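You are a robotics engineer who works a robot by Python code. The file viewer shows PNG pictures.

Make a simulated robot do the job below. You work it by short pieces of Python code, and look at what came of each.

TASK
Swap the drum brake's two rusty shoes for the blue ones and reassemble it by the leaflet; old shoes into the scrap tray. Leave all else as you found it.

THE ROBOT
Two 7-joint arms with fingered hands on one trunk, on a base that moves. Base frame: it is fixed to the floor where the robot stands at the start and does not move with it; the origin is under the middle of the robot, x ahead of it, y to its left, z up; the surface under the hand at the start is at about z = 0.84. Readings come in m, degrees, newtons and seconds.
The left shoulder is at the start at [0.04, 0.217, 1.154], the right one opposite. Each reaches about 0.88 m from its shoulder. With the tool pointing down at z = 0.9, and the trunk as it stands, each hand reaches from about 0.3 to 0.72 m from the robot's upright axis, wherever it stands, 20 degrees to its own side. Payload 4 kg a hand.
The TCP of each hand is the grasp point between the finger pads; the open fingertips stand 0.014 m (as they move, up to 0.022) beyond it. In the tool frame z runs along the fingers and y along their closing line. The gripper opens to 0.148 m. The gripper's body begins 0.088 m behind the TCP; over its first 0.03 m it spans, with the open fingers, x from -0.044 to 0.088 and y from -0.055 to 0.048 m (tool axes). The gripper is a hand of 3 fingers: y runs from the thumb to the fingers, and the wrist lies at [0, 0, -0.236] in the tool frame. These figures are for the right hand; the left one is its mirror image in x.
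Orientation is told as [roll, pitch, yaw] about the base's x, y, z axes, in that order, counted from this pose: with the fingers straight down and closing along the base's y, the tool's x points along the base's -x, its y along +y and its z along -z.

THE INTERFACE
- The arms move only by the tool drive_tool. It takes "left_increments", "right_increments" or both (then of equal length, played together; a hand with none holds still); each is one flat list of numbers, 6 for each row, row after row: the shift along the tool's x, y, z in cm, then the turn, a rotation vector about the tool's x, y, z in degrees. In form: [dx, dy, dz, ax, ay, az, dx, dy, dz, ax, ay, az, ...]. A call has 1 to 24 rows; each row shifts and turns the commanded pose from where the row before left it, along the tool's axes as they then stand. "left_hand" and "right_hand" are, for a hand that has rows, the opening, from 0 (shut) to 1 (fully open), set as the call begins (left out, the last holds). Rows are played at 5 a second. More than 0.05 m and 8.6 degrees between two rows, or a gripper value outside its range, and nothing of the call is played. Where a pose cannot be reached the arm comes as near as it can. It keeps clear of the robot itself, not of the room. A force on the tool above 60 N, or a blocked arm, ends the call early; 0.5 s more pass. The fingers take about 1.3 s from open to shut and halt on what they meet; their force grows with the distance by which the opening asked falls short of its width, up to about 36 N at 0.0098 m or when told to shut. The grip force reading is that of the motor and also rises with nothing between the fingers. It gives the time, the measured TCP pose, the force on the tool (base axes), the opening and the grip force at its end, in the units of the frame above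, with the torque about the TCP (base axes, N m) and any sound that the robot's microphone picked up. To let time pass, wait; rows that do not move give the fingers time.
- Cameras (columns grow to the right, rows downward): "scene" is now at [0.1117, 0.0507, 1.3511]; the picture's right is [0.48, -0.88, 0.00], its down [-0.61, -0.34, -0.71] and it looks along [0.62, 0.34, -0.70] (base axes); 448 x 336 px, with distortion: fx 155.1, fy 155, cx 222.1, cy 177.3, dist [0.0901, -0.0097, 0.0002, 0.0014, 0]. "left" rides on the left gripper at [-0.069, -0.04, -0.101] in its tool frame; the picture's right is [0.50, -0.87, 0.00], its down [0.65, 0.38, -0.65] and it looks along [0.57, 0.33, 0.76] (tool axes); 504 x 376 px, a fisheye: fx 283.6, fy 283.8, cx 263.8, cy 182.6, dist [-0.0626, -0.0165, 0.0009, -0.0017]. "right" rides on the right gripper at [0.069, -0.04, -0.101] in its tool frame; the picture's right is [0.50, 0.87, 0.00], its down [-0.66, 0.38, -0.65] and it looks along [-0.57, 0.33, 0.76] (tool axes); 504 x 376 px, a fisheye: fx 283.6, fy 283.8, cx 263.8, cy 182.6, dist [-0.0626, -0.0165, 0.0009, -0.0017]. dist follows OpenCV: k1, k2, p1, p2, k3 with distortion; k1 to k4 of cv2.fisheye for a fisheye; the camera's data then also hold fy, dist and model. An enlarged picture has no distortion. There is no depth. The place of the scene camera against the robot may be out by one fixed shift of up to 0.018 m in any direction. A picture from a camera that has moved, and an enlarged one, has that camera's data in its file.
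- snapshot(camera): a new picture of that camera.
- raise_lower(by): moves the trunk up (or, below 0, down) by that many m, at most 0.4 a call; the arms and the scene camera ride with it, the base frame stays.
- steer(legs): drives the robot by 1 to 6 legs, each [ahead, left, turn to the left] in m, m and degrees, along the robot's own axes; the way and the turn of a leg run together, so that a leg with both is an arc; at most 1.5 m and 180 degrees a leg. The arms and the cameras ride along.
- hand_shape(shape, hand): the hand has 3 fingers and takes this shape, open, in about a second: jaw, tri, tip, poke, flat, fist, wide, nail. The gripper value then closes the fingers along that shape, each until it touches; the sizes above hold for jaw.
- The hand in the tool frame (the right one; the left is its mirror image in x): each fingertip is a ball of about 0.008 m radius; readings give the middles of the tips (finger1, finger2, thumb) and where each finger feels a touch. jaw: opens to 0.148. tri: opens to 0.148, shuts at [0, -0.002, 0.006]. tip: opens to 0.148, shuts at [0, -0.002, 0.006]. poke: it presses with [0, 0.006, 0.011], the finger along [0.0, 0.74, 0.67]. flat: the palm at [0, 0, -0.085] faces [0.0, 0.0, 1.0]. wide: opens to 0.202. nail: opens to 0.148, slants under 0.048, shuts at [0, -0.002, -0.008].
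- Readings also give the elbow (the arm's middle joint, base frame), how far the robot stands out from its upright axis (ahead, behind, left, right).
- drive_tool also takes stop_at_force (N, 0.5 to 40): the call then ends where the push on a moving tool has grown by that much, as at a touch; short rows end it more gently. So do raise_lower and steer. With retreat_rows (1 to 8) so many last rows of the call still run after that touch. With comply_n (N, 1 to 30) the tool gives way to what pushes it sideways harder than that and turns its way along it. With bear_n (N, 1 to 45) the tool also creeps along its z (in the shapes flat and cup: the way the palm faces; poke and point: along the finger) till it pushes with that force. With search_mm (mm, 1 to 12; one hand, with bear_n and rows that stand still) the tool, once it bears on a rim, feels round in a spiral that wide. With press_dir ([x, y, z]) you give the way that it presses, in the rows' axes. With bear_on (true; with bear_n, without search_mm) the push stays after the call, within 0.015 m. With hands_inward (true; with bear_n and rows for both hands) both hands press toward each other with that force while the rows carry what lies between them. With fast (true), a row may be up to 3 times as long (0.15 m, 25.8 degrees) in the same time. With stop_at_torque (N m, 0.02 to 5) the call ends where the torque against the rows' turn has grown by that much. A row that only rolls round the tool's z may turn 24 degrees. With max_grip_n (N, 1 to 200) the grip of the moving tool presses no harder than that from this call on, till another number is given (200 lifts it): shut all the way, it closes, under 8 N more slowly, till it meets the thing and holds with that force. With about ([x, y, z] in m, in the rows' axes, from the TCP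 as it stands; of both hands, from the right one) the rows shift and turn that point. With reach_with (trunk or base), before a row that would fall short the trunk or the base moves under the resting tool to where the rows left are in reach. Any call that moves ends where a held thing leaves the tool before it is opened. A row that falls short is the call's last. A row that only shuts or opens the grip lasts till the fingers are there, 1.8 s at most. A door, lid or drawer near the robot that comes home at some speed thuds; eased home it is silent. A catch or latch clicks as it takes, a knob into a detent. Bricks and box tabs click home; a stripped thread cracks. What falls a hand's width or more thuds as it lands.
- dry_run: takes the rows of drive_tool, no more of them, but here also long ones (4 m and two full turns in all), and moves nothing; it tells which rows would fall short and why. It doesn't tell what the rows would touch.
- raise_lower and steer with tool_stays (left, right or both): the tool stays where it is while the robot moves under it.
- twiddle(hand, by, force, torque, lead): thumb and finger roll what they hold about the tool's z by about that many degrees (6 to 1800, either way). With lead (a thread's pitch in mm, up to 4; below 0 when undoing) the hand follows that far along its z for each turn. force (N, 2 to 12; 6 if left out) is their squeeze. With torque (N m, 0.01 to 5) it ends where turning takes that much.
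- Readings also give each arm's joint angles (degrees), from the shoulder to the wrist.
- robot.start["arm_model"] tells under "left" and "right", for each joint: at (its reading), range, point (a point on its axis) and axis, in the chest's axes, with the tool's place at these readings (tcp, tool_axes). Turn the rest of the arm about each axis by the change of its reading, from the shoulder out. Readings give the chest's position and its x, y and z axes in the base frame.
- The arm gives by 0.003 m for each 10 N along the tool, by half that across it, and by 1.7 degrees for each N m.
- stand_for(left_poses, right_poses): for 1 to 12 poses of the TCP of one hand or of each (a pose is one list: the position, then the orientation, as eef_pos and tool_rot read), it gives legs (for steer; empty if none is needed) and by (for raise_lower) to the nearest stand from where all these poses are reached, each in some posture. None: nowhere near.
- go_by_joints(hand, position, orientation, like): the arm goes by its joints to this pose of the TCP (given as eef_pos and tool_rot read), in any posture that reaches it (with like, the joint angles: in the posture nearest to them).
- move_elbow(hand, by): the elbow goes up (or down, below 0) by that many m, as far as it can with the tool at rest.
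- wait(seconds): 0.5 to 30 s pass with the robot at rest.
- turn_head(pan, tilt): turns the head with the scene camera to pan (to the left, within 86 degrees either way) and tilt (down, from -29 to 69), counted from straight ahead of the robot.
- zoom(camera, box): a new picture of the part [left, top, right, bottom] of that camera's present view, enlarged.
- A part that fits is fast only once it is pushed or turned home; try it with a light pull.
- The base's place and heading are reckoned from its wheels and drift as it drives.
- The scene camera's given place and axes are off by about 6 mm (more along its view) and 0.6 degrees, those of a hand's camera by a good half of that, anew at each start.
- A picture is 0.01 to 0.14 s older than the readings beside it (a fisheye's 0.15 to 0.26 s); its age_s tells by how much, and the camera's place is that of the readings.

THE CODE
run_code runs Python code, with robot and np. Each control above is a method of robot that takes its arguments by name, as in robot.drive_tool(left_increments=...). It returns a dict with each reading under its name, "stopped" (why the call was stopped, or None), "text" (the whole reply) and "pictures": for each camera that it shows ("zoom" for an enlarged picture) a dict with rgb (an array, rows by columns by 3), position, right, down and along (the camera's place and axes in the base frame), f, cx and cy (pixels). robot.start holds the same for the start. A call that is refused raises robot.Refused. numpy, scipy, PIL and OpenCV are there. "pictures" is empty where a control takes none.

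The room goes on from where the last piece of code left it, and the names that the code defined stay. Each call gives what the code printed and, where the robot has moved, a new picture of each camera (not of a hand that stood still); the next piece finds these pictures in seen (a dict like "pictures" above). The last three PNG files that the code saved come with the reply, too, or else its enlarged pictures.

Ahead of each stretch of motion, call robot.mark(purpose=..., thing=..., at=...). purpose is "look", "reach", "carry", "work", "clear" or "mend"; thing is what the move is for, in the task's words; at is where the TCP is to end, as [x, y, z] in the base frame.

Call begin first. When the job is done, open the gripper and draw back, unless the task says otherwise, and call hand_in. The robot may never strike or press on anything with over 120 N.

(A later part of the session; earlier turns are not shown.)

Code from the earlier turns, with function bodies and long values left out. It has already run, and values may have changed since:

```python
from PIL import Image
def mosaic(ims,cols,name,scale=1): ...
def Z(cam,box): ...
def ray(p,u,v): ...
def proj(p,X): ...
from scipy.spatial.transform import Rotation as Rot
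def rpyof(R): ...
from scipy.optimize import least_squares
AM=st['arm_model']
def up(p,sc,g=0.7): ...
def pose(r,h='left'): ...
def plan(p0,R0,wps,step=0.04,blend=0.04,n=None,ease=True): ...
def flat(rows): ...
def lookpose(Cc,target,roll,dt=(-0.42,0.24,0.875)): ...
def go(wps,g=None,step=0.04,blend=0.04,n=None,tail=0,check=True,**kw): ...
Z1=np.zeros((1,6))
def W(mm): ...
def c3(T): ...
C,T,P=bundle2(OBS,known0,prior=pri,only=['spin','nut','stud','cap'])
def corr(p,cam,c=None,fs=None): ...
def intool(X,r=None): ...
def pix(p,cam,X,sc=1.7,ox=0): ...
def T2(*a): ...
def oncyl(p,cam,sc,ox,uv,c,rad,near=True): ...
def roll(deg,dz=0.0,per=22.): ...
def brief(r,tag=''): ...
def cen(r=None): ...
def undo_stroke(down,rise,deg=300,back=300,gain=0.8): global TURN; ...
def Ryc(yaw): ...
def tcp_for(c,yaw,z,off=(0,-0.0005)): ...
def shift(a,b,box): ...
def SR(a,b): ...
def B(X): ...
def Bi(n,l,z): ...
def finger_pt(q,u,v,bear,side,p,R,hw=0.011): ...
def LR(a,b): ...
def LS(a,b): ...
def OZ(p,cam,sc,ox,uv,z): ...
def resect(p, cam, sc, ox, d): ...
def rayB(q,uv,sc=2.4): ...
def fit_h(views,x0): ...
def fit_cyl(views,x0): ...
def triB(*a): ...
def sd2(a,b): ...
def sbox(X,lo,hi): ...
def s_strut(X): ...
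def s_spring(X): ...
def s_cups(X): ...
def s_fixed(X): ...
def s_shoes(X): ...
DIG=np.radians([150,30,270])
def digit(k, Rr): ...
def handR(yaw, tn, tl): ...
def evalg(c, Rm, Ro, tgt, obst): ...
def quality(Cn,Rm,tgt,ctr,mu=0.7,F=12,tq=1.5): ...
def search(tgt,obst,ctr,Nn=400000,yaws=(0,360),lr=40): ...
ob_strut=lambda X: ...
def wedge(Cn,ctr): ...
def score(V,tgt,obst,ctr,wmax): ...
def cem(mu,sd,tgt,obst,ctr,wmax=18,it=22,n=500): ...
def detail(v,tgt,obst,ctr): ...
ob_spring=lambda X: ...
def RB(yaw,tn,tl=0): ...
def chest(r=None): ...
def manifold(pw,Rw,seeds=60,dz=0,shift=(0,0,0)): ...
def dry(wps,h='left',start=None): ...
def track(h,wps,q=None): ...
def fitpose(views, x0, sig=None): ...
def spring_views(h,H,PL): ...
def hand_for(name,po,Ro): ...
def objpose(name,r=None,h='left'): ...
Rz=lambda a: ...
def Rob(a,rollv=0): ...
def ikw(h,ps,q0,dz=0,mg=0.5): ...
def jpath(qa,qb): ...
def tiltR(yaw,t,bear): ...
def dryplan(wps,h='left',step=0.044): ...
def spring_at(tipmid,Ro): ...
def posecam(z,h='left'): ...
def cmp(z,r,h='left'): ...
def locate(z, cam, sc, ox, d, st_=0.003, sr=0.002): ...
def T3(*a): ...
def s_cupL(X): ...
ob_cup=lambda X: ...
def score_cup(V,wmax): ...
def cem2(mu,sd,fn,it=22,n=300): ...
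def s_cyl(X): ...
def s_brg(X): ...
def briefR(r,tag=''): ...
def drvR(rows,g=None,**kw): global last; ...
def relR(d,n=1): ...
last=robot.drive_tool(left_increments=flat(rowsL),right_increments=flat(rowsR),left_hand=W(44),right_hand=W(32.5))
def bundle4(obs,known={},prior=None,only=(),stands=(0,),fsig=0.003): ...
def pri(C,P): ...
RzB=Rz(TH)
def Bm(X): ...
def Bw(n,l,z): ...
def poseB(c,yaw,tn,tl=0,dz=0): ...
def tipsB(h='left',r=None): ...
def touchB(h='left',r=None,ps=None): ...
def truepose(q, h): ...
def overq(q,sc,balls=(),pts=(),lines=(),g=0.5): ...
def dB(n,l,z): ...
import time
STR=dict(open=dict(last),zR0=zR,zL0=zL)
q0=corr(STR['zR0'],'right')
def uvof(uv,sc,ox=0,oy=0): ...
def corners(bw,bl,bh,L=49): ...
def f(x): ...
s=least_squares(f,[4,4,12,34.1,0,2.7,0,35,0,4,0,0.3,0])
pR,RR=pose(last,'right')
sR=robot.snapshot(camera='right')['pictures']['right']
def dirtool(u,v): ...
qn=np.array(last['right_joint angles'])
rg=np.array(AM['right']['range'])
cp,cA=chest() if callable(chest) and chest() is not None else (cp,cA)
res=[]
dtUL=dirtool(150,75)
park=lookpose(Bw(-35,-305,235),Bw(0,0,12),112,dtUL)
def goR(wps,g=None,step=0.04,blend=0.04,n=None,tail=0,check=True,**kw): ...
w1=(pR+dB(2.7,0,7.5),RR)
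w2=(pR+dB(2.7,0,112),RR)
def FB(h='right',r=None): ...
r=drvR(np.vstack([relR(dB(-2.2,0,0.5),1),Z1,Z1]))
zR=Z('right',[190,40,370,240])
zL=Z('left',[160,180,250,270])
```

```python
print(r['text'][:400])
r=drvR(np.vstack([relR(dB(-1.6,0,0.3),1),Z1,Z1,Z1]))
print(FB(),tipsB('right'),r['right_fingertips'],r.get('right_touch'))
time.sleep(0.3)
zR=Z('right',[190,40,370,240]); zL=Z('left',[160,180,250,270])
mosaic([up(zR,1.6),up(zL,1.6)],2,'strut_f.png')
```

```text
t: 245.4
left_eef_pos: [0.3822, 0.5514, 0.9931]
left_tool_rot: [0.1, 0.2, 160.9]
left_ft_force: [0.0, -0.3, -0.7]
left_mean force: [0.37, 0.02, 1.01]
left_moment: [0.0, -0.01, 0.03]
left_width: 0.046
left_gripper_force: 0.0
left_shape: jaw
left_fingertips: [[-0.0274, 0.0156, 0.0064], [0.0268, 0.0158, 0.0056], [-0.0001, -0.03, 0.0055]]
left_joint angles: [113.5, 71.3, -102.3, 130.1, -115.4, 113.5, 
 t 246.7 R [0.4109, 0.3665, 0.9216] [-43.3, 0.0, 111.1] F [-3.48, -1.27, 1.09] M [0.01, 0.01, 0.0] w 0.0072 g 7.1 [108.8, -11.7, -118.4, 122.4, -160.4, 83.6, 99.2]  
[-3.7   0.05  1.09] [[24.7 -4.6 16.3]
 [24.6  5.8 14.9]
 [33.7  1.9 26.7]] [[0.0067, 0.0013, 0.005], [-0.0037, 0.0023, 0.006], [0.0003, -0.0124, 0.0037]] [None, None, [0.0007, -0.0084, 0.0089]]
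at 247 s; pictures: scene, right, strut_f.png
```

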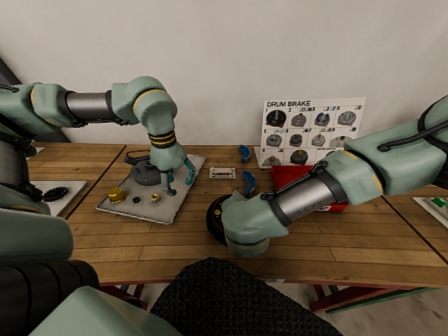

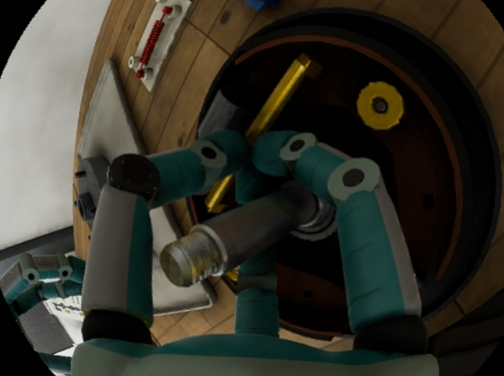

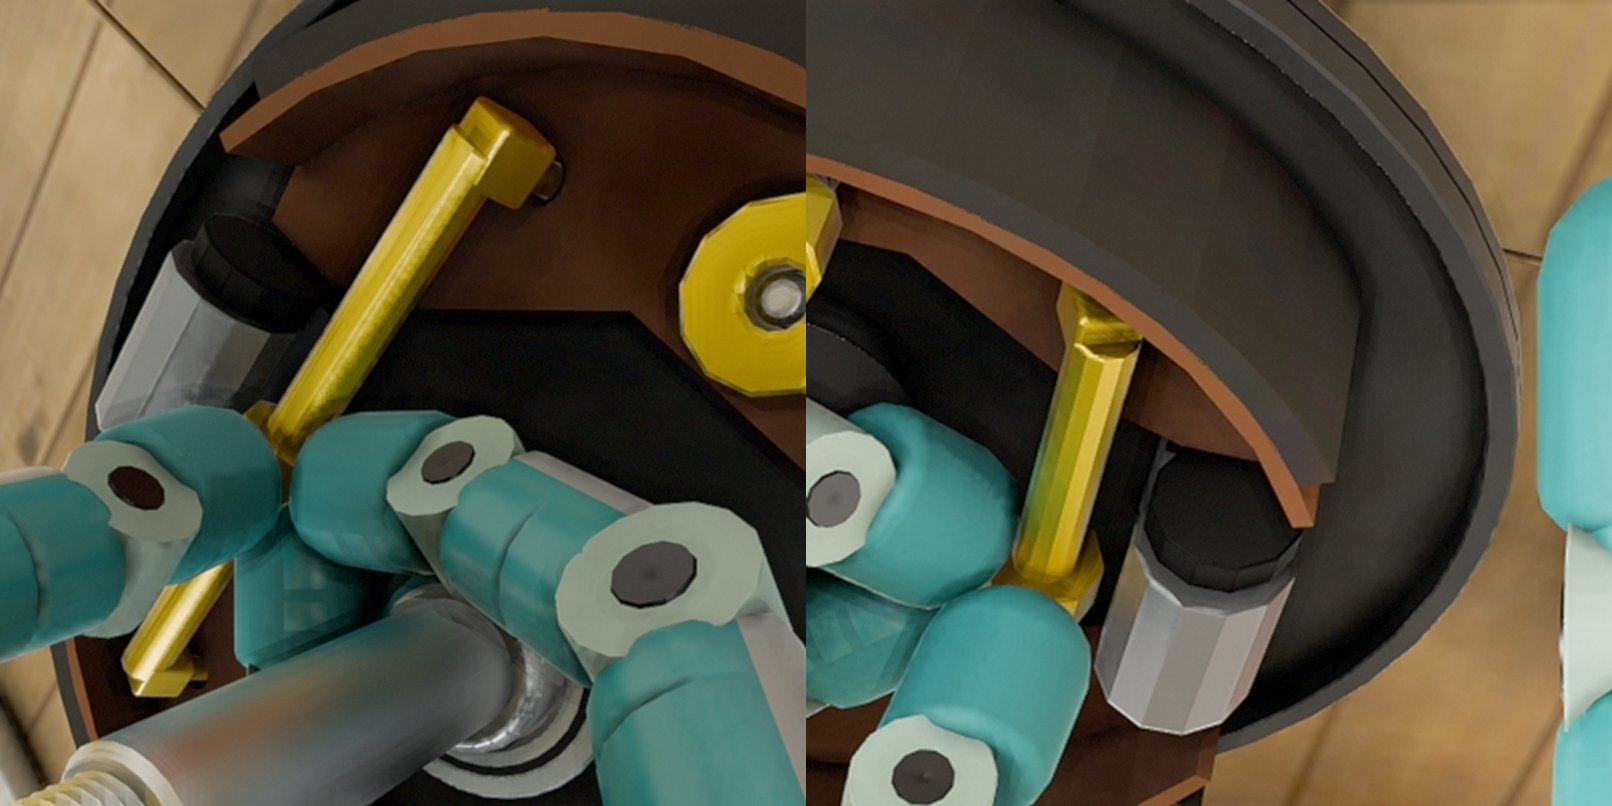

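```python
t0,tR0=truepose(q0,'right')
seat=Bw(*(s.x[3:6]+[0,0,8.3])); print('seated rod centre in tool',tR0.T@(seat-t0)*1000)
pG,RG=pose(STR['open'],'right'); pR,RR=pose(last,'right')
print(Bm(pG),Bm(pR))
robot.mark(purpose='mend',thing='strut',at=pG.round(4).tolist())
d=pG-pR
rows=np.vstack([relR(dB(3.0,0,0.5),1),relR(d-dB(3.0,0,0.5),2)])
r=drvR(rows,g=W(32.5))
print(FB(),tipsB('right'),r['right_fingertips'],r.get('right_touch'))
time.sleep(0.3)
zR=Z('right',[190,40,370,240]); zL=Z('left',[160,180,250,270])
mosaic([up(zR,1.6),up(zL,1.6)],2,'strut_g.png')
```

```text
seated rod centre in tool [ 0.3575 -2.2143 10.1285]
[26.8  0.5 17.8] [22.2  2.1 20.9]
 t 247.9 R [0.4191, 0.3671, 0.9195] [-43.3, 0.1, 111.0] F [-0.5, 1.3, 0.7] M [-0.05, 0.0, -0.06] w 0.0333 g 0.0 [108.2, -11.5, -118.9, 121.2, -160.6, 82.9, 98.7]  
[-0.    1.39  0.7 ] [[ 24.3 -21.6   5.4]
 [ 24.2  21.8   5.8]
 [ 52.6   0.6  31.4]] [[0.0213, 0.0134, 0.0058], [-0.0221, 0.0131, 0.0054], [-0.0008, -0.0251, 0.0063]] [[0.0497, 0.0214, -0.0258], None, None]
at 248 s; pictures: scene, right, strut_g.png
```

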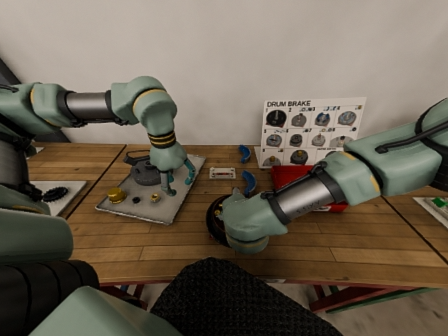

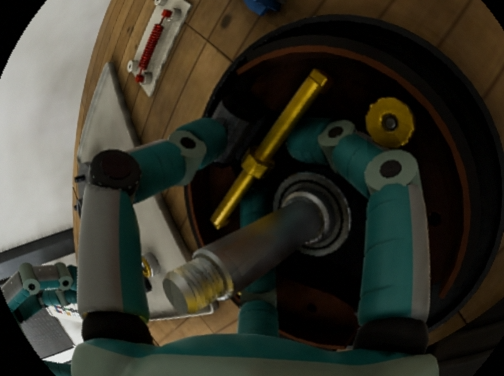

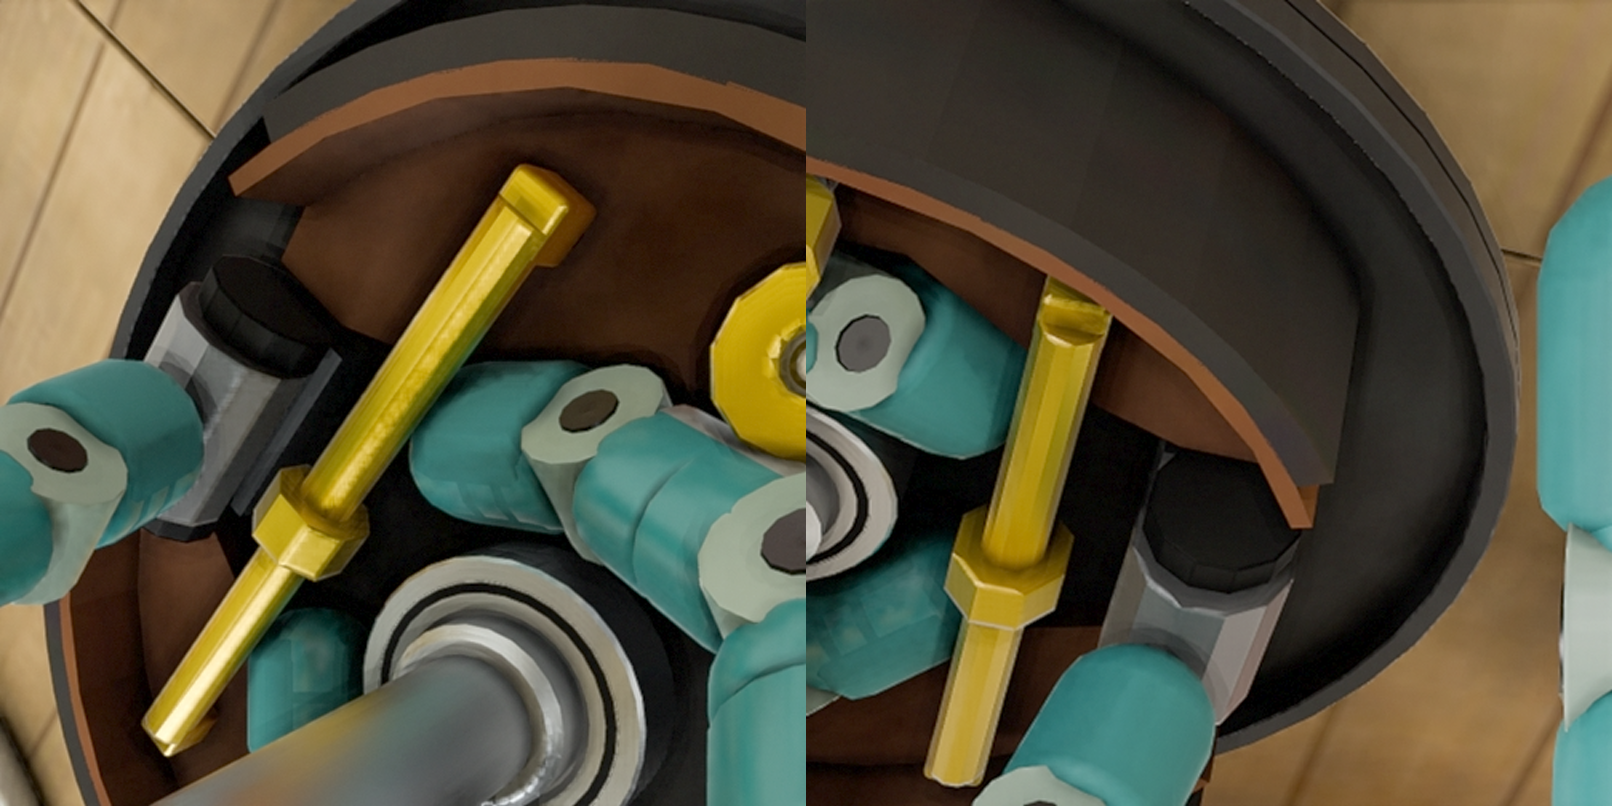

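```python
C_=corners(3.5,3.6,7.9)
def strut_in_tool(z,obs,sc,fixroll=None,x0=None):
    q=corr(z,'right'); tp,tR=truepose(q,'right')
    def f(x):
        p1=Bw(*x[:3]); R1_=RzB@Rot.from_rotvec(x[3:]).as_matrix()
        r=[proj(q,p1+R1_@np.array(C_[k])/1000)[0]-uvof(uv,sc) for k,uv in obs.items()]
        if fixroll is not None: r.append((x[3:5]-[0,np.radians(fixroll)])/0.004)
        return np.concatenate(r)
    s=least_squares(f,x0 or [34,0,3,0,0,0]); p1=Bw(*s.x[:3]); R1_=RzB@Rot.from_rotvec(s.x[3:]).as_matrix()
    rod=tR.T@(p1+R1_@[0,0,0.0083]-tp)*1000
    print('brake',s.x[:3].round(1),np.degrees(s.x[3:]).round(1),'rod in tool',rod.round(1),'res',s.fun.round(1)); return s.x,rod,(tR.T@(p1-tp),tR.T@R1_)
_=strut_in_tool(STR['zR0'],dict(Rto_p=(512,143),Rto_m=(557,180),Rbo_m=(585,183),Rbi_m=(546,246),Lto_m=(162,735)),1.6,0)
_=strut_in_tool(zR,dict(Rto_p=(524,163),Rto_m=(569,201),Rbo_m=(596,208),Rbi_m=(556,267),Lto_m=(169,757)),1.6,0)
# cylinder and thumb overlay
q=corr(zR,'right')
a=Z('right',[170,95,270,195]); b=Z('left',[200,225,245,270])
mosaic([up(a,1.6,0.5),up(b,1.6,0.5)],2,'strut_h.png')
```

```text
brake [34.1  1.   3.7] [-0.  -0.  -0.1] rod in tool [ 0.4 -2.3  9.9] res [ 0.2 -0.9 -0.3  0.2  0.2  3.1 -0.1 -2.6  0.1  0.3 -0.2 -0.1]
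brake [33.9 -0.2  4.6] [0.  0.  0.3] rod in tool [-0.3 -0.5  6.9] res [-0.4  0.3 -0.4  1.   0.5  0.8  0.5 -2.4 -0.2  0.2  0.1  0.1]
at 248 s; pictures: strut_h.png
```

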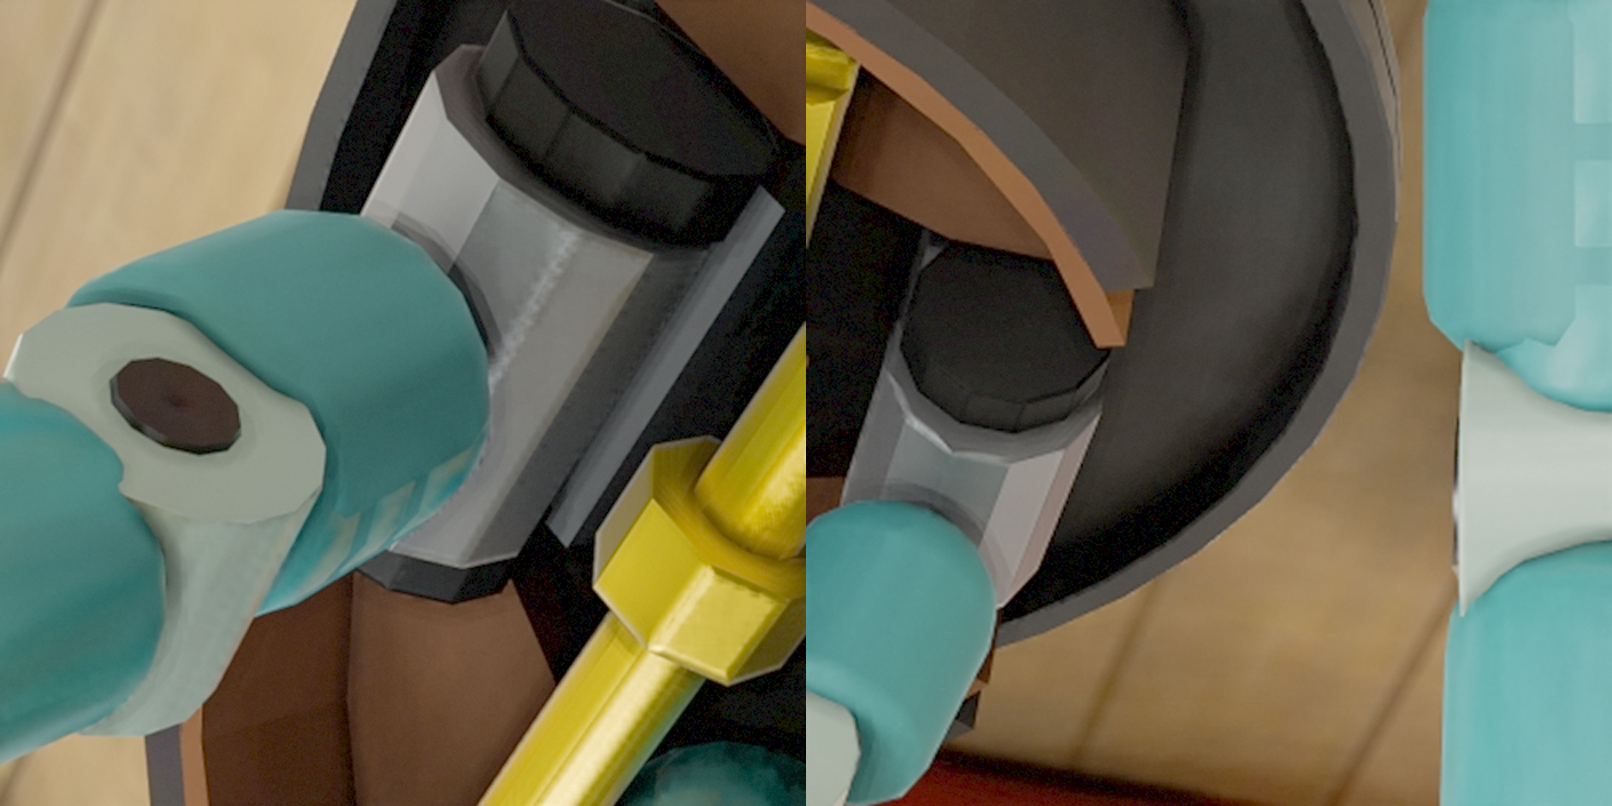

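```python
STR['open2']=dict(last); STR['zR2']=zR; STR['zL2']=zL
robot.mark(purpose='reach',thing='strut',at=last['right_eef_pos'])
r=drvR([Z1]*3,g=W(15),max_grip_n=10)
print(FB(),tipsB('right'),r['right_fingertips'],r.get('right_touch'))
time.sleep(0.3)
zR=Z('right',[190,40,370,240]); zL=Z('left',[160,180,250,270])
mosaic([up(zR,1.6),up(zL,1.6)],2,'strut_i.png')
```

```text
t 253.5 R [0.42, 0.3673, 0.9189] [-43.7, 0.0, 111.0] F [0.04, 0.07, 4.39] M [0.05, -0.09, 0.0] w 0.0224 g 5.0 [108.3, -11.5, -118.8, 121.3, -160.9, 83.1, 98.9]  
[0.06 0.05 4.39] [[ 27.4 -11.6  11. ]
 [ 27.5  11.5  11.3]
 [ 50.6  -0.4  28.4]] [[0.0112, 0.0075, 0.0027], [-0.0119, 0.0072, 0.0026], [0.0001, -0.0213, 0.0062]] [[0.0113, 0.0015, 0.0081], [-0.0117, 0.0012, 0.0077], [-0.0004, -0.0222, 0.0152]]
at 255 s; pictures: scene, right, strut_i.png
```

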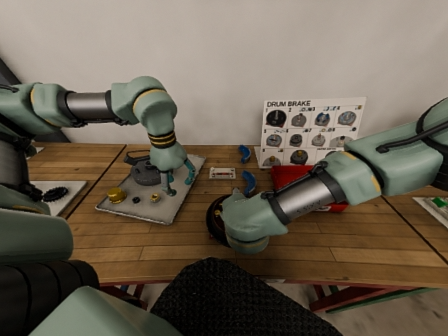

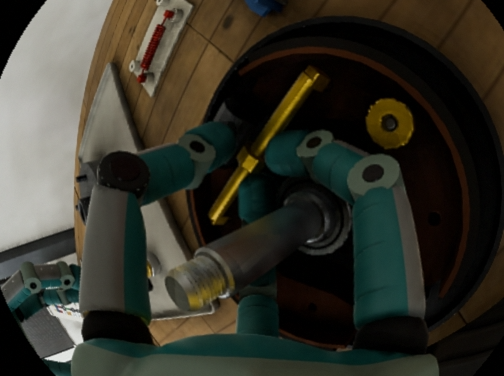

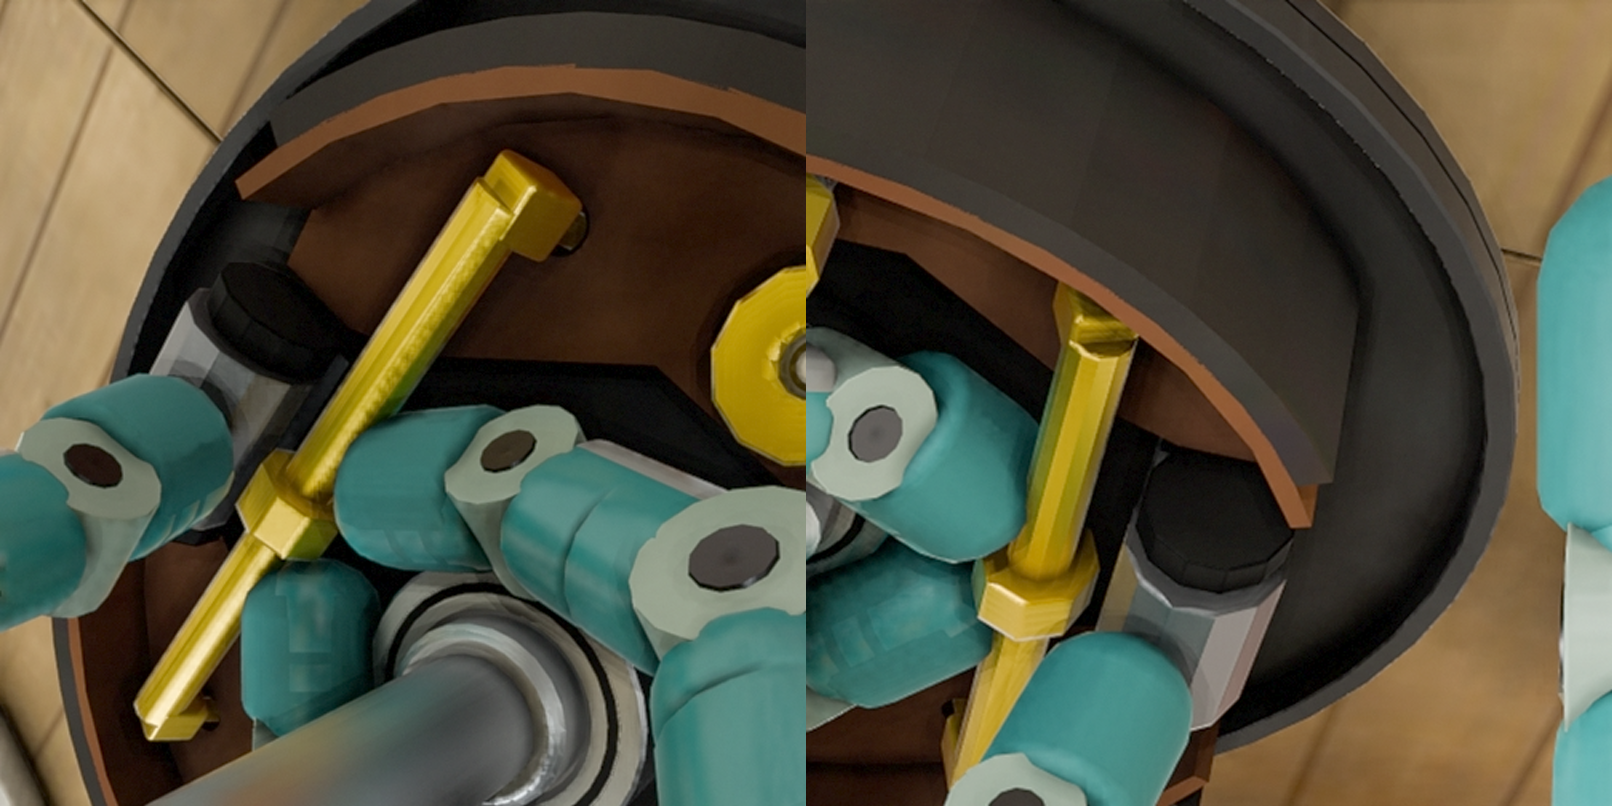

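```python
x3,rod3,_=strut_in_tool(zR,dict(Rto_p=(506,149),Rto_m=(536,190),Rbo_m=(583,208),Rbi_m=(541,264),Rti_m=(501,243),Lto_m=(146,742),Lbo_m=(190,739),Lbi_m=(205,714)),1.6,None,[35,0,6,0,0.3,0])
q=corr(zR,'right'); tp,tR=truepose(q,'right')
T=tp+np.array(last['right_fingertips'])@tR.T
im=overq(q,2.0,balls=T,pts=tp+np.array(last['right_touch'])@tR.T)
Image.fromarray(im).save('strut_j.png')
print(last['text'])
```

```text
brake [36.1 -0.6  8. ] [-0.4 18.1 -0.7] rod in tool [-0.7 -3.5  8.8] res [-0.2  1.8  1.4 -1.7  0.  -0.2  1.  -1.1 -2.2  1.2  0.8 -0.1 -1.4 -0.3  0.4  0.3]
t: 253.5
left_eef_pos: [0.3821, 0.5515, 0.9933]
left_tool_rot: [0.1, 0.2, 160.9]
left_ft_force: [-0.2, 0.7, 0.4]
left_mean force: [0.1, -0.03, -0.04]
left_moment: [0.03, -0.01, 0.0]
left_width: 0.046
left_gripper_force: 0.1
left_shape: jaw
left_fingertips: [[-0.0274, 0.0156, 0.0064], [0.0268, 0.0158, 0.0056], [-0.0001, -0.03, 0.0055]]
left_joint angles: [113.5, 71.3, -102.3, 130.2, -115.4, 113.5, 99.8]
left_elbow: [0.2393, 0.7944, 1.2142]
right_eef_pos: [0.42, 0.3673, 0.9189]
right_tool_rot: [-43.7, 0.0, 111.0]
right_ft_force: [0.4, -0.2, 4.5]
right_mean force: [0.04, 0.07, 4.39]
right_moment: [0.05, -0.09, 0.0]
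right_width: 0.0224
right_gripper_force: 5.0
right_shape: jaw
right_fingertips: [[0.0112, 0.0075, 0.0027], [-0.0119, 0.0072, 0.0026], [0.0001, -0.0213, 0.0062]]
right_touch: [[0.0113, 0.0015, 0.0081], [-0.0117, 0.0012, 0.0077], [-0.0004, -0.0222, 0.0152]]
right_joint angles: [108.3, -11.5, -118.8, 121.3, -160.9, 83.1, 98.9]
right_elbow: [0.3483, 0.0985, 1.2601]
right joints allow a turn about the tool's z of: [80.0, -50.0]
trunk travel left (down, up): [-0.331, 0.174]
robot x, y, heading: [-0.0082, 0.2657, -7.9]
stands out: [0.462, 0.276, 0.625, 0.279]
chest position: [-0.0058, 0.27, 1.1595]
chest axes: [[0.9905, -0.1374, -0.0033], [0.1374, 0.9905, -0.0022], [0.0036, 0.0017, 1.0]]
head pan, tilt: [29.0, 44.4]
at 255 s; pictures: strut_j.png
```

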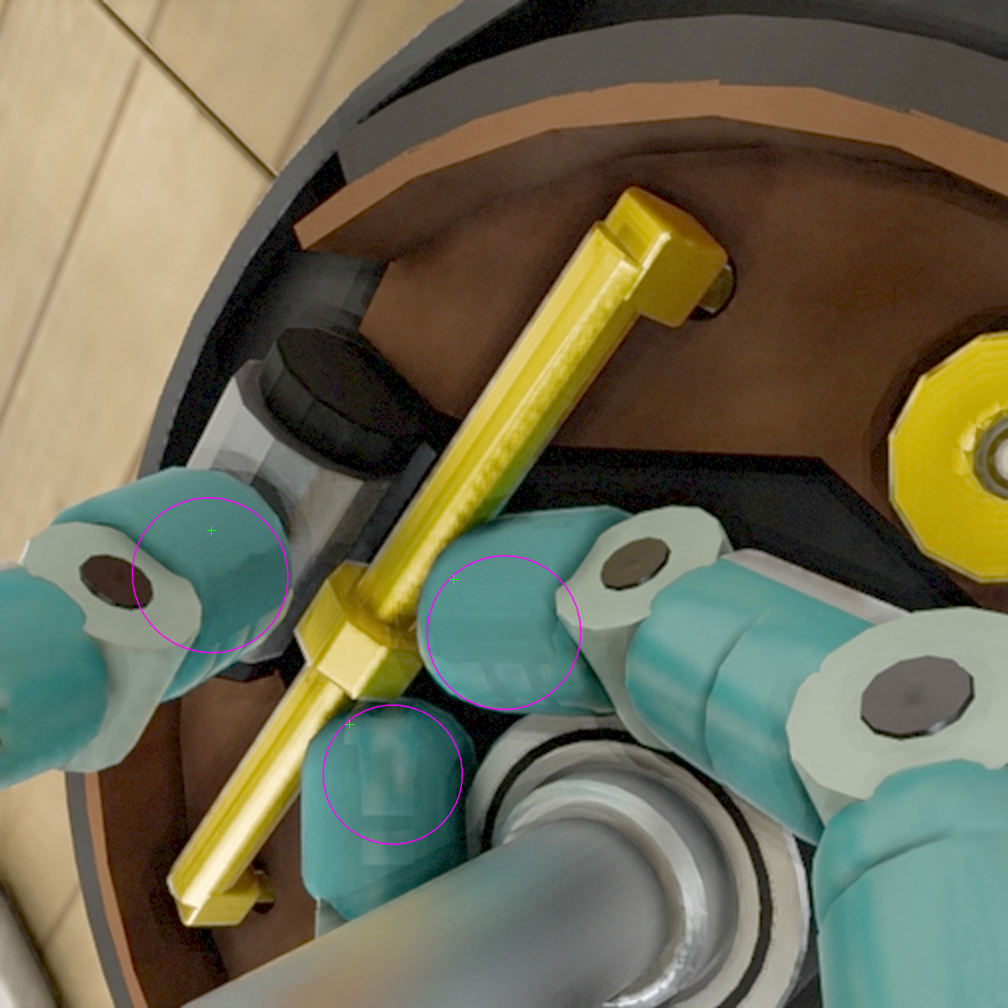

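```python
print(np.degrees(DIG))
def mk_strut(a=0,b=0):
    def tg(X):
        n,l,z=X[...,0]-a,np.abs(X[...,1]),X[...,2]-b; r=np.hypot(n-34.1,z-11.0); Y=np.stack([n,l,z],-1)
        return np.minimum(np.minimum(sd2(r-4,l-49),sd2(r-6.5,l-4.5)),sbox(Y,[30.5,45.4,3],[37.7,52.6,10.8]))
    return tg
def score3(V,tg,ob,a=0,b=0,full=False,wk=0.08,w0=8):
    Rm=handR(V[:,0],V[:,1],V[:,2]); cl,tc,c2,Rc,Cn=evalg(V[:,3:6],Rm,V[:,6],tg,ob)
    th=np.arctan2(Cn[...,2]-11-b,Cn[...,0]-34.1-a); u=np.stack([np.cos(th),np.sin(th)],-1)
    uf=u[:,0]+u[:,1]; uf/=np.linalg.norm(uf,axis=-1,keepdims=True)+1e-9; ut=u[:,2]
    sm=uf+ut; w=2*np.degrees(np.arcsin(np.clip(np.linalg.norm(sm,axis=-1)/2,0,1)))
    back=-np.stack([Rm[:,0,2],Rm[:,2,2]],-1); w=w*np.sign((sm*back).sum(-1))
    split=np.degrees(np.arccos(np.clip((u[:,0]*u[:,1]).sum(-1),-1,1)))
    l=Cn[...,1]; inside=np.minimum(l[:,2]-l[:,:2].min(1),l[:,:2].max(1)-l[:,2])
    m=np.minimum(np.minimum(cl,tc),c2+0.5); sp=np.nan_to_num(np.nanmax(Rc,1)-np.nanmin(Rc,1),nan=9)
    s=np.minimum(m,2)-wk*np.maximum(w-w0,0)-0.3*np.maximum(sp-3,0)-0.03*np.maximum(split-20,0)-0.3*np.maximum(7-inside,0)-4*np.isnan(Rc).sum(1)-0.003*np.hypot(V[:,1],V[:,2])
    return (s,cl,tc,c2,w,split,Rc,Cn) if full else (s,)
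import warnings; warnings.filterwarnings('ignore')
t0=time.time(); out=[]
tg=mk_strut()
for mu in ([-90,35,0,34,27,12,20],[-80,30,0,34,30,12,20],[-100,30,5,34,30,12,20],[90,-15,0,32,36,13,20],[90,40,0,32,15,12,20],[75,0,0,32,36,13,20]):
    m_=cem2(mu,[8,8,8,2,4,2,2],lambda V:score3(V,tg,ob_strut),it=25,n=250)
    s_,cl,tc,c2,w,split,Rc,Cn=score3(m_[None],tg,ob_strut,full=True)
    print(m_.round(1),'s %.1f open %.1f tgt %.1f closing %.1f wedge %.0f split %.0f'%(s_[0],cl[0],tc[0],c2[0],w[0],split[0]),Rc[0].round(1),Cn[0].round(0).tolist()); out.append(m_)
print(time.time()-t0)
```

```text
[150.  30. 270.]
[-95.1  30.8 -10.5  37.2  24.3  13.8  16.1] s -0.1 open -0.0 tgt 0.0 closing -0.2 wedge 8 split 21 [13.9 12.7 15. ] [[42.0, 12.0, 19.0], [44.0, 35.0, 16.0], [24.0, 25.0, 6.0]]
[-95.2  30.8 -10.5  37.2  24.3  13.8  16.1] s -0.1 open -0.0 tgt 0.0 closing -0.2 wedge 8 split 21 [14.  12.7 15.1] [[42.0, 12.0, 19.0], [44.0, 35.0, 16.0], [24.0, 25.0, 6.0]]
[-95.5  30.8 -10.6  37.3  24.4  13.8  16.2] s -0.1 open -0.0 tgt -0.0 closing -0.3 wedge 8 split 21 [13.8 12.3 15.1] [[42.0, 12.0, 19.0], [44.0, 35.0, 16.0], [24.0, 25.0, 6.0]]
[94.5 -9.4 -4.4 30.1 26.3 12.4 15.5] s -0.9 open -0.9 tgt -0.9 closing -0.9 wedge 8 split 9 [12.1 15.1 15.1] [[23.0, 36.0, 13.0], [24.0, 13.0, 14.0], [45.0, 27.0, 10.0]]
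[89.6 45.1 -1.1 32.6 -0.3 10.4 22. ] s -1.3 open -0.7 tgt 0.5 closing -1.4 wedge 6 split 3 [18.7 18.7 14.7] [[26.0, 16.0, 4.0], [26.0, -17.0, 4.0], [43.0, -0.0, 21.0]]
[94.5 -9.4 -4.3 30.1 26.3 12.4 15.5] s -0.9 open -0.9 tgt -0.9 closing -0.9 wedge 8 split 9 [12.1 15.1 15.1] [[23.0, 36.0, 13.0], [24.0, 13.0, 14.0], [45.0, 27.0, 10.0]]
6.87770938873291
at 255 s; pictures: none, as the robot has not moved
```

```python
ob2=lambda X:np.minimum.reduce([s_fixed(X),s_shoes(X),s_cups(X)])
def det3(m_,tg,ob):
    s_,cl,tc,c2,w,split,Rc,Cn=score3(m_[None],tg,ob,full=True)
    print(m_.round(1),'s %.1f open %.1f tgt %.1f closing %.1f wedge %.0f split %.0f'%(s_[0],cl[0],tc[0],c2[0],w[0],split[0]),Rc[0].round(1),Cn[0].round(0).tolist())
    Rm=handR(*m_[:3]); p=m_[3:6]-6*Rm[:,2]
    for k in range(3):
        for nm,r_ in (('open',m_[6]),('shut',Rc[0][k]))+((('mid ',9.),) if k<2 else ()):
            pts,rad=digit(k,r_); X=p+pts@Rm.T
            print('   d',k,nm,X[0].round(0),'fix',(s_fixed(X)-rad).round(1)[:8],'shoe',(s_shoes(X)-rad).min().round(1),'cup',(s_cups(X)-rad).min().round(1),'tg',(tg(X)-rad).min().round(1))
for w0 in (8,20):
  for mu in ([-95,31,-10,37,24,14,17],[94,-9,-4,30,26,12,17]):
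    m_=cem2(mu,[8,8,8,2,4,2,2],lambda V:score3(V,tg,ob2,w0=w0),it=25,n=250); det3(m_,tg,ob2)
```

```text
[-95.   30.8 -10.4  37.2  24.3  13.7  16.1] s -0.1 open -0.0 tgt 0.0 closing -0.2 wedge 8 split 21 [13.9 12.9 15. ] [[42.0, 12.0, 19.0], [44.0, 35.0, 16.0], [24.0, 25.0, 6.0]]
   d 0 open [42. 10. 20.] fix [-0.   3.   7.7 13.1 16.6 13.7  9.5  2.8] shoe 12.5 cup 46.5 tg 0.0
   d 0 shut [42. 12. 19.] fix [ 0.3  3.   7.4 12.5 16.2 13.3  9.2  2.6] shoe 11.2 cup 44.6 tg -1.0
   d 0 mid  [40. 16. 17.] fix [ 1.5  3.1  6.9 11.4 15.4 12.5  8.4  2.3] shoe 8.3 cup 40.4 tg -3.5
   d 1 open [46. 38. 16.] fix [10.3 14.8 20.8 27.1 36.8 46.6 55.5 58.6] shoe -0.0 cup 27.9 tg 0.8
   d 1 shut [44. 35. 16.] fix [ 8.2 12.7 18.6 25.  34.9 44.9 54.1 57.6] shoe 1.0 cup 26.8 tg -1.0
   d 1 mid  [42. 32. 15.] fix [ 6.3 10.4 16.2 22.5 32.8 43.  52.4 56.4] shoe 2.9 cup 25.6 tg -3.1
   d 2 open [24. 25.  5.] fix [ 5.6  1.6  0.   1.7  6.3 12.  17.8 29.4] shoe 2.9 cup 8.5 tg 0.0
   d 2 shut [24. 25.  6.] fix [ 6.2  2.1  0.5  2.   6.3 11.8 17.5 29.1] shoe 2.5 cup 8.3 tg -1.1
[94.5 -9.4 -4.3 30.1 26.3 12.4 15.5] s -0.9 open -0.9 tgt -0.9 closing -0.9 wedge 8 split 9 [12.1 15.1 15.1] [[23.0, 36.0, 13.0], [24.0, 13.0, 14.0], [45.0, 27.0, 10.0]]
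   d 0 open [21. 39. 13.] fix [16.3 19.8 25.  30.9 40.6 45.8 49.  50. ] shoe 2.2 cup -0.8 tg 0.9
   d 0 shut [23. 36. 13.] fix [14.9 18.2 23.3 29.  38.8 44.3 47.8 49.2] shoe 2.2 cup -0.0 tg -1.0
   d 0 mid  [25. 34. 13.] fix [13.7 16.9 21.7 27.3 37.3 43.  46.6 48.5] shoe 2.3 cup 1.2 tg -2.7
   d 1 open [24. 12. 15.] fix [ 0.8  3.5  1.8 -0.9 -0.1  0.8  0.9  5.8] shoe 15.8 cup 34.0 tg -0.9
   d 1 shut [24. 13. 14.] fix [ 0.9  3.5  2.  -0.8 -0.1  0.8  0.9  5.8] shoe 15.4 cup 33.8 tg -1.1
   d 1 mid  [26. 18. 14.] fix [4.6 4.3 5.3 1.3 0.9 0.9 0.4 5.9] shoe 10.1 cup 30.4 tg -3.7
   d 2 open [45. 27. 10.] fix [ 0.7 -0.8 -0.8  1.6  9.  17.7 25.8 40.8] shoe -0.9 cup 37.4 tg -0.8
   d 2 shut [45. 27. 10.] fix [ 0.9 -0.8 -0.8  1.6  8.9 17.5 25.7 40.7] shoe -0.8 cup 37.0 tg -1.2
[-94.5  30.9  -9.5  36.6  25.1  14.7  16.6] s -0.4 open 0.6 tgt 0.6 closing 0.3 wedge 20 split 19 [13.2 13.  14.8] [[41.0, 14.0, 20.0], [43.0, 36.0, 17.0], [24.0, 26.0, 7.0]]
   d 0 open [42. 11. 21.] fix [ 0.6  3.8  8.6 13.9 16.5 13.6  9.5  2.7] shoe 13.3 cup 46.1 tg 0.6
   d 0 shut [41. 14. 20.] fix [ 1.2  3.8  8.1 13.1 15.8 12.9  8.9  2.4] shoe 11.3 cup 43.1 tg -1.0
   d 0 mid  [40. 17. 18.] fix [ 2.3  3.9  7.7 12.2 15.1 12.2  8.2  2.1] shoe 9.0 cup 39.5 tg -3.1
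   d 1 open [45. 39. 17.] fix [11.8 16.4 22.4 28.8 38.5 48.2 57.1 58.5] shoe 0.6 cup 27.6 tg 0.9
   d 1 shut [43. 36. 17.] fix [ 9.5 14.  20.  26.3 36.4 46.4 55.5 57.4] shoe 1.9 cup 26.3 tg -1.0
   d 1 mid  [41. 33. 16.] fix [ 7.4 11.7 17.5 23.8 34.1 44.4 53.8 56.1] shoe 3.7 cup 25.0 tg -3.1
   d 2 open [22. 26.  6.] fix [ 5.4  1.7  0.6  2.6  7.3 13.1 18.9 29.8] shoe 3.0 cup 8.1 tg 0.6
   d 2 shut [24. 26.  7.] fix [ 6.4  2.6  1.4  3.1  7.4 12.9 18.4 29.3] shoe 2.6 cup 8.3 tg -1.2
[ 94.5 -10.5  -6.3  30.3  26.6  13.6  15.8] s -1.3 open -0.3 tgt -0.3 closing -0.3 wedge 20 split 13 [12.1 14.1 15. ] [[23.0, 37.0, 14.0], [24.0, 14.0, 16.0], [45.0, 28.0, 11.0]]
   d 0 open [21. 40. 14.] fix [17.  20.8 26.2 32.2 42.  47.7 51.2 52.8] shoe 3.1 cup -0.3 tg 1.1
   d 0 shut [23. 37. 14.] fix [15.5 19.  24.3 30.1 40.1 46.  49.8 51.9] shoe 3.1 cup 0.5 tg -1.0
   d 0 mid  [25. 34. 14.] fix [14.4 17.7 22.8 28.5 38.6 44.7 48.6 51.1] shoe 3.2 cup 1.6 tg -2.7
   d 1 open [24. 13. 16.] fix [ 2.3  5.5  2.4 -0.3  0.4  1.1  0.9  6.5] shoe 16.6 cup 34.0 tg -0.3
   d 1 shut [24. 14. 16.] fix [2.9 5.5 3.2 0.2 0.6 1.2 0.8 6.5] shoe 15.1 cup 33.0 tg -1.1
   d 1 mid  [27. 19. 15.] fix [5.7 6.1 6.1 2.1 1.7 1.5 0.7 6.8] shoe 10.7 cup 30.2 tg -3.4
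   d 2 open [46. 28. 11.] fix [ 0.7 -0.3 -0.   2.8 10.2 18.9 27.  41.9] shoe -0.3 cup 37.6 tg -0.3
   d 2 shut [45. 28. 11.] fix [ 1.  -0.3  0.   2.7 10.  18.6 26.6 41.7] shoe 0.1 cup 36.9 tg -1.1
at 255 s; pictures: none, as the robot has not moved
```

```python
print({k:np.round(v,4).tolist() for k,v in P.items() if k.startswith(('p0','h'))})
qL=np.array(last['left_joint angles']); rgL=np.array(AM['left']['range']); print(rgL.tolist())
for nm,(yw,tn,tl,c) in dict(Lside=(-95,31,-10,(37,24.5,14)),Rside=(-85,31,10,(37,-24.5,14))).items():
    ps=poseB(c,yw,tn,tl); print(nm,ps[0].round(3),rpyof(ps[1]).round(0))
    for q0_ in (qL,qL+[0,0,0,0,0,0,-130],[90,40,-80,120,-90,80,0]):
        print('   ',ikw('left',ps,np.array(q0_,float)))
```

```text
{'h13': [0.5616, 0.3434, 0.8551], 'h23': [0.7724, 0.4118, 0.8551], 'p00': [0.6329, 0.5429, 0.8533], 'p01': [0.6675, 0.451, 0.8533], 'p02': [0.5937, 0.5216, 0.8533], 'p03': [0.624, 0.4414, 0.8534], 'p04': [0.5744, 0.5342, 0.8421], 'p05': [0.6177, 0.4191, 0.8424], 'p06': [0.6329, 0.3643, 0.8551], 'p07': [0.6042, 0.3439, 0.8551], 'p08': [0.8383, 0.4451, 0.855], 'p09': [0.8068, 0.4158, 0.8551]}
[[-66.0, 170.0], [-23.0, 147.0], [-147.0, 147.0], [2.0, 144.0], [-164.0, 164.0], [-164.0, 164.0], [-172.0, 172.0]]
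Lside [0.414 0.393 0.92 ] [ 32.  -7. -76.]
    (array([  10.,   32.,   11.,  142., -163.,  129.,  171.]), 134.7)
    (array([ 126.,   17., -146.,  143., -149.,   71.,  -43.]), 15.9)
    (array([ 126.,   17., -146.,  143., -149.,   71.,  -43.]), 15.9)
Rside [0.432 0.345 0.92 ] [ 32.   7. -62.]
    (array([  87.,   21.,  -82.,   82., -163.,  163.,  171.]), 196.8)
    (array([ 110.,   13., -122.,  127., -136.,  105.,  -67.]), 0.0)
    (array([ 118.,    7., -132.,  127., -126.,   89.,  -57.]), 0.0)
at 255 s; pictures: none, as the robot has not moved
```

```python
pR,RR=pose(last,'right')
park=lookpose(Bw(-5,-290,225),Bw(5,0,12),112,dirtool(175,58))
print(np.round(Bm(park[0])),rpyof(park[1]))
back=-RR[:,2]*0.006
w1=(pR+back,RR); w2=(pR+back+dB(0,0,108),RR)
print(dryplan([w1,w2,park],'right'))
robot.mark(purpose='clear',thing='strut',at=park[0].round(4).tolist())
r=drvR(np.vstack([Z1,relR(back*0.5,1),relR(back*0.5+dB(0,0,3),1),relR(dB(0,0,10),1)]),g=W(30))
print(FB(),tipsB('right'),r.get('right_touch'))
time.sleep(0.3)
zR=Z('right',[190,40,370,240]); zL=Z('left',[160,180,250,270])
mosaic([up(zR,1.2),up(zL,1.2)],2,'strut_k.png')
```

```text
[ -64. -202.  152.] [-23.4822 -22.8527 146.8082]
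('every row is in reach', 10)
 t 260.1 R [0.4144, 0.3635, 0.9354] [-43.0, 0.2, 110.9] F [-0.1, -0.7, 0.6] M [0.01, -0.01, 0.0] w 0.0308 g 0.1 [110.2, -10.5, -116.6, 122.5, -157.9, 83.1, 97.4]  
[-0.34 -0.62  0.6 ] [[ 19.6 -23.6  23. ]
 [ 20.8  19.   22.3]
 [ 45.9  -1.8  46.6]] None
at 260 s; pictures: scene, right, strut_k.png
```

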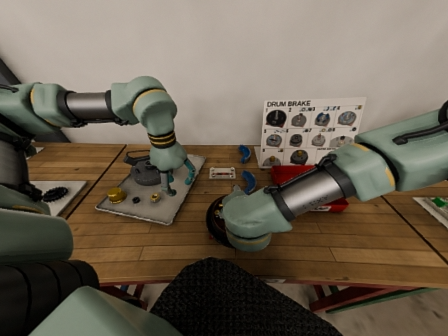

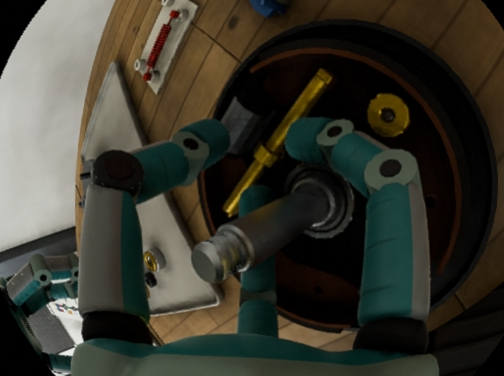

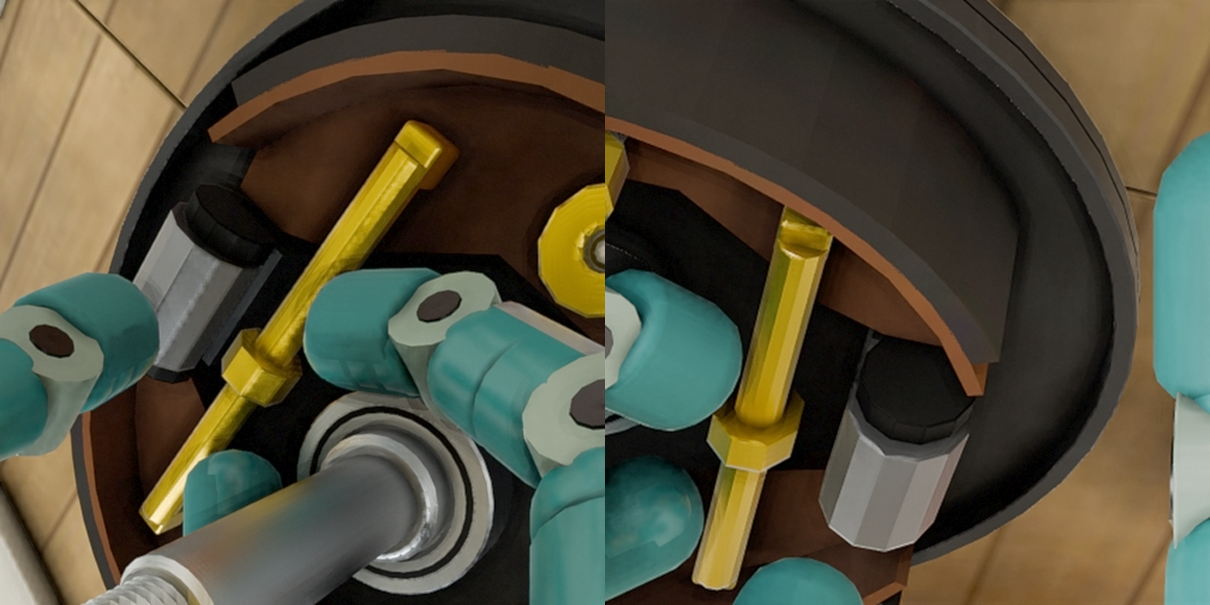

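```python
pR,RR=pose(last,'right')
r=goR([(pR+dB(0,1,95),RR),park],blend=0.02)
GS=np.array([-85,31,10,37.0,-24.6,14.0])
ps=poseB(GS[3:6],*GS[:3])
pL,RL=pose(last)
print('rel rot',np.degrees(Rot.from_matrix(ps[1]@RL.T).as_rotvec()))
pre=(ps[0]+dB(0,0,110),ps[1])
mid=(Bw(25,85,125),RB(210,12,0))
print(dryplan([mid,pre]))
print(dryplan([mid,pre,(ps[0]+dB(0,0,25),ps[1])]))
print(dry([mid,pre,ps]))
```

```text
t 262.9 R [0.4047, 0.1462, 1.0498] [-24.0, -22.9, 147.3] F [-0.2, -0.4, 0.5] M [-0.04, -0.02, 0.01] w 0.0308 g 0.0 [110.2, 40.5, -100.2, 108.6, -73.0, 75.0, -20.5]  
  rows 11 err mm [ 1.6  1.4 -2.7] deg [ 0.43 -0.22  0.29]
rel rot [-19.9357 -35.9313 130.5094]
('left hand would fall short: row 11, 12, 13, 14, 15, 16, 17, 18 (row 11: joint 6, 7 at its end (1 is at the shoulder); short by 0.013 m and 8.0 degrees; another posture of the arm reaches the last pose; with reach_with the robot looks for a place from which the rows are in reach)', 18)
('left hand would fall short: row 11, 12, 13, 14, 15, 16, 17, 18, 20 (row 11: joint 6, 7 at its end (1 is at the shoulder); short by 0.013 m and 8.0 degrees; another posture of the arm reaches the last pose; with reach_with the robot looks for a place from which the rows are in reach)', 20)
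left hand would fall short: row 2, 3 (row 2: joint 6, 7 at its end (1 is at the shoulder); short by 0.098 m and 59.0 degrees; another posture of the arm reaches the last pose; with reach_with the robot looks for a place from which the rows are in reach)
left fingertips at the last pose, as now bent (base frame): [[0.459, 0.329, 0.92], [0.434, 0.376, 0.927], [0.411, 0.337, 0.9]]
at 263 s; pictures: scene, right
```

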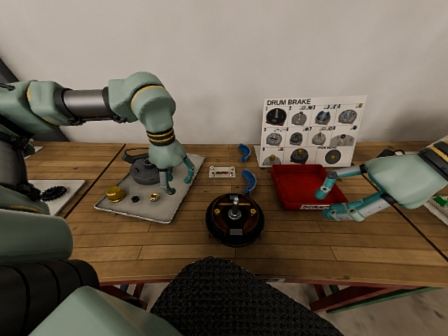

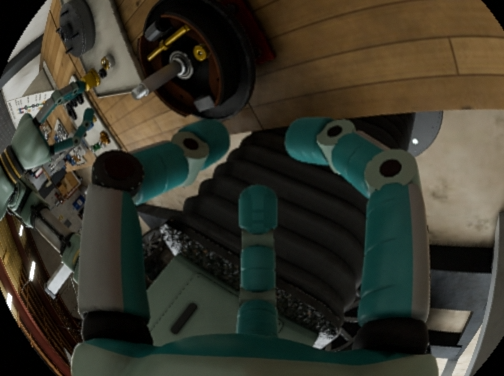

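```python
mid=(Bw(45,110,125),RB(28,10,0))
pre=(ps[0]+dB(0,0,105),ps[1]); pre2=(ps[0]+dB(-0.5,0,28),ps[1])
rows=plan(pL,RL,[mid,pre,pre2],0.075,0.04); print(len(rows),np.linalg.norm(rows[:,3:],axis=1).round(0),np.linalg.norm(rows[:,:3],axis=1).round(1))
try: print(robot.dry_run(left_increments=flat(rows))['text'])
except Exception as e: print(e)
print(dry([mid,pre,ps]))
# holder pose
hold=(ps[0]+dB(292-34.1,39,-50),ps[1])
print(dry([mid,pre,(hold[0]+[0,0,0.1],hold[1]),hold]))
```

```text
19 [ 8. 14. 14. 14. 14. 14. 14. 14. 14. 14. 14. 14. 14. 14. 14. 14. 14.  0.  0.] [0.6 1.  1.  1.  1.  1.  1.  1.  1.2 1.6 1.6 1.6 1.6 1.6 1.6 1.6 1.7 4.2 2.5]
every row is in reach
left fingertips at the last pose, as now bent (base frame): [[0.458, 0.329, 0.948], [0.433, 0.376, 0.955], [0.411, 0.337, 0.928]]
every row is in reach
left fingertips at the last pose, as now bent (base frame): [[0.459, 0.329, 0.92], [0.434, 0.376, 0.927], [0.411, 0.337, 0.9]]
every row is in reach
left fingertips at the last pose, as now bent (base frame): [[0.686, 0.457, 0.87], [0.661, 0.504, 0.877], [0.638, 0.465, 0.85]]
at 263 s; pictures: scene
```

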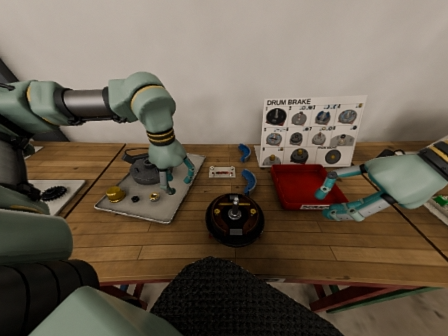

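```python
robot.mark(purpose='reach',thing='strut',at=ps[0].round(4).tolist())
pre=(ps[0]+dB(0,0,108),ps[1])
r=go([mid,pre],g=W(19),step=0.075,fast=True,quiet=True); brief(r)
print(r['left_joint angles'],r['left_elbow'])
r=go([pre2],quiet=True,step=0.03); brief(r)
print(tipsB())
time.sleep(0.3)
zL=Z('left',[130,40,390,300]); zR=Z('right',[130,10,230,110])
mosaic([up(zL,1.7),up(zR,1.7)],2,'strut_l.png')
```

```text
rows 18 err mm [0.7 0.7 0.6] deg [0.13 0.2  0.05]
 t 267.7 [0.4325, 0.3455, 1.0284] [31.8, 7.1, -62.1] F [-0.2, -0.6, -0.3] M [0.04, 0.0, 0.04] w 0.0214 g 0.0 q7 -75.5  
[130.1, 14.6, -119.2, 126.8, -115.1, 99.7, -75.5] [0.3514, 0.5045, 1.3742]
  rows 5 err mm [ 0.1 -1.9  0.8] deg [0.27 0.16 0.04]
 t 269.2 [0.4314, 0.3427, 0.9486] [31.9, 7.2, -62.1] F [-0.1, 0.0, -0.1] M [-0.02, 0.03, 0.01] w 0.0214 g 0.1 q7 -64.2  
[[ 45.1 -41.7  45.9]
 [ 40.7 -10.1  50.5]
 [ 21.4 -26.8  33. ]]
at 269 s; pictures: scene, left, strut_l.png
```

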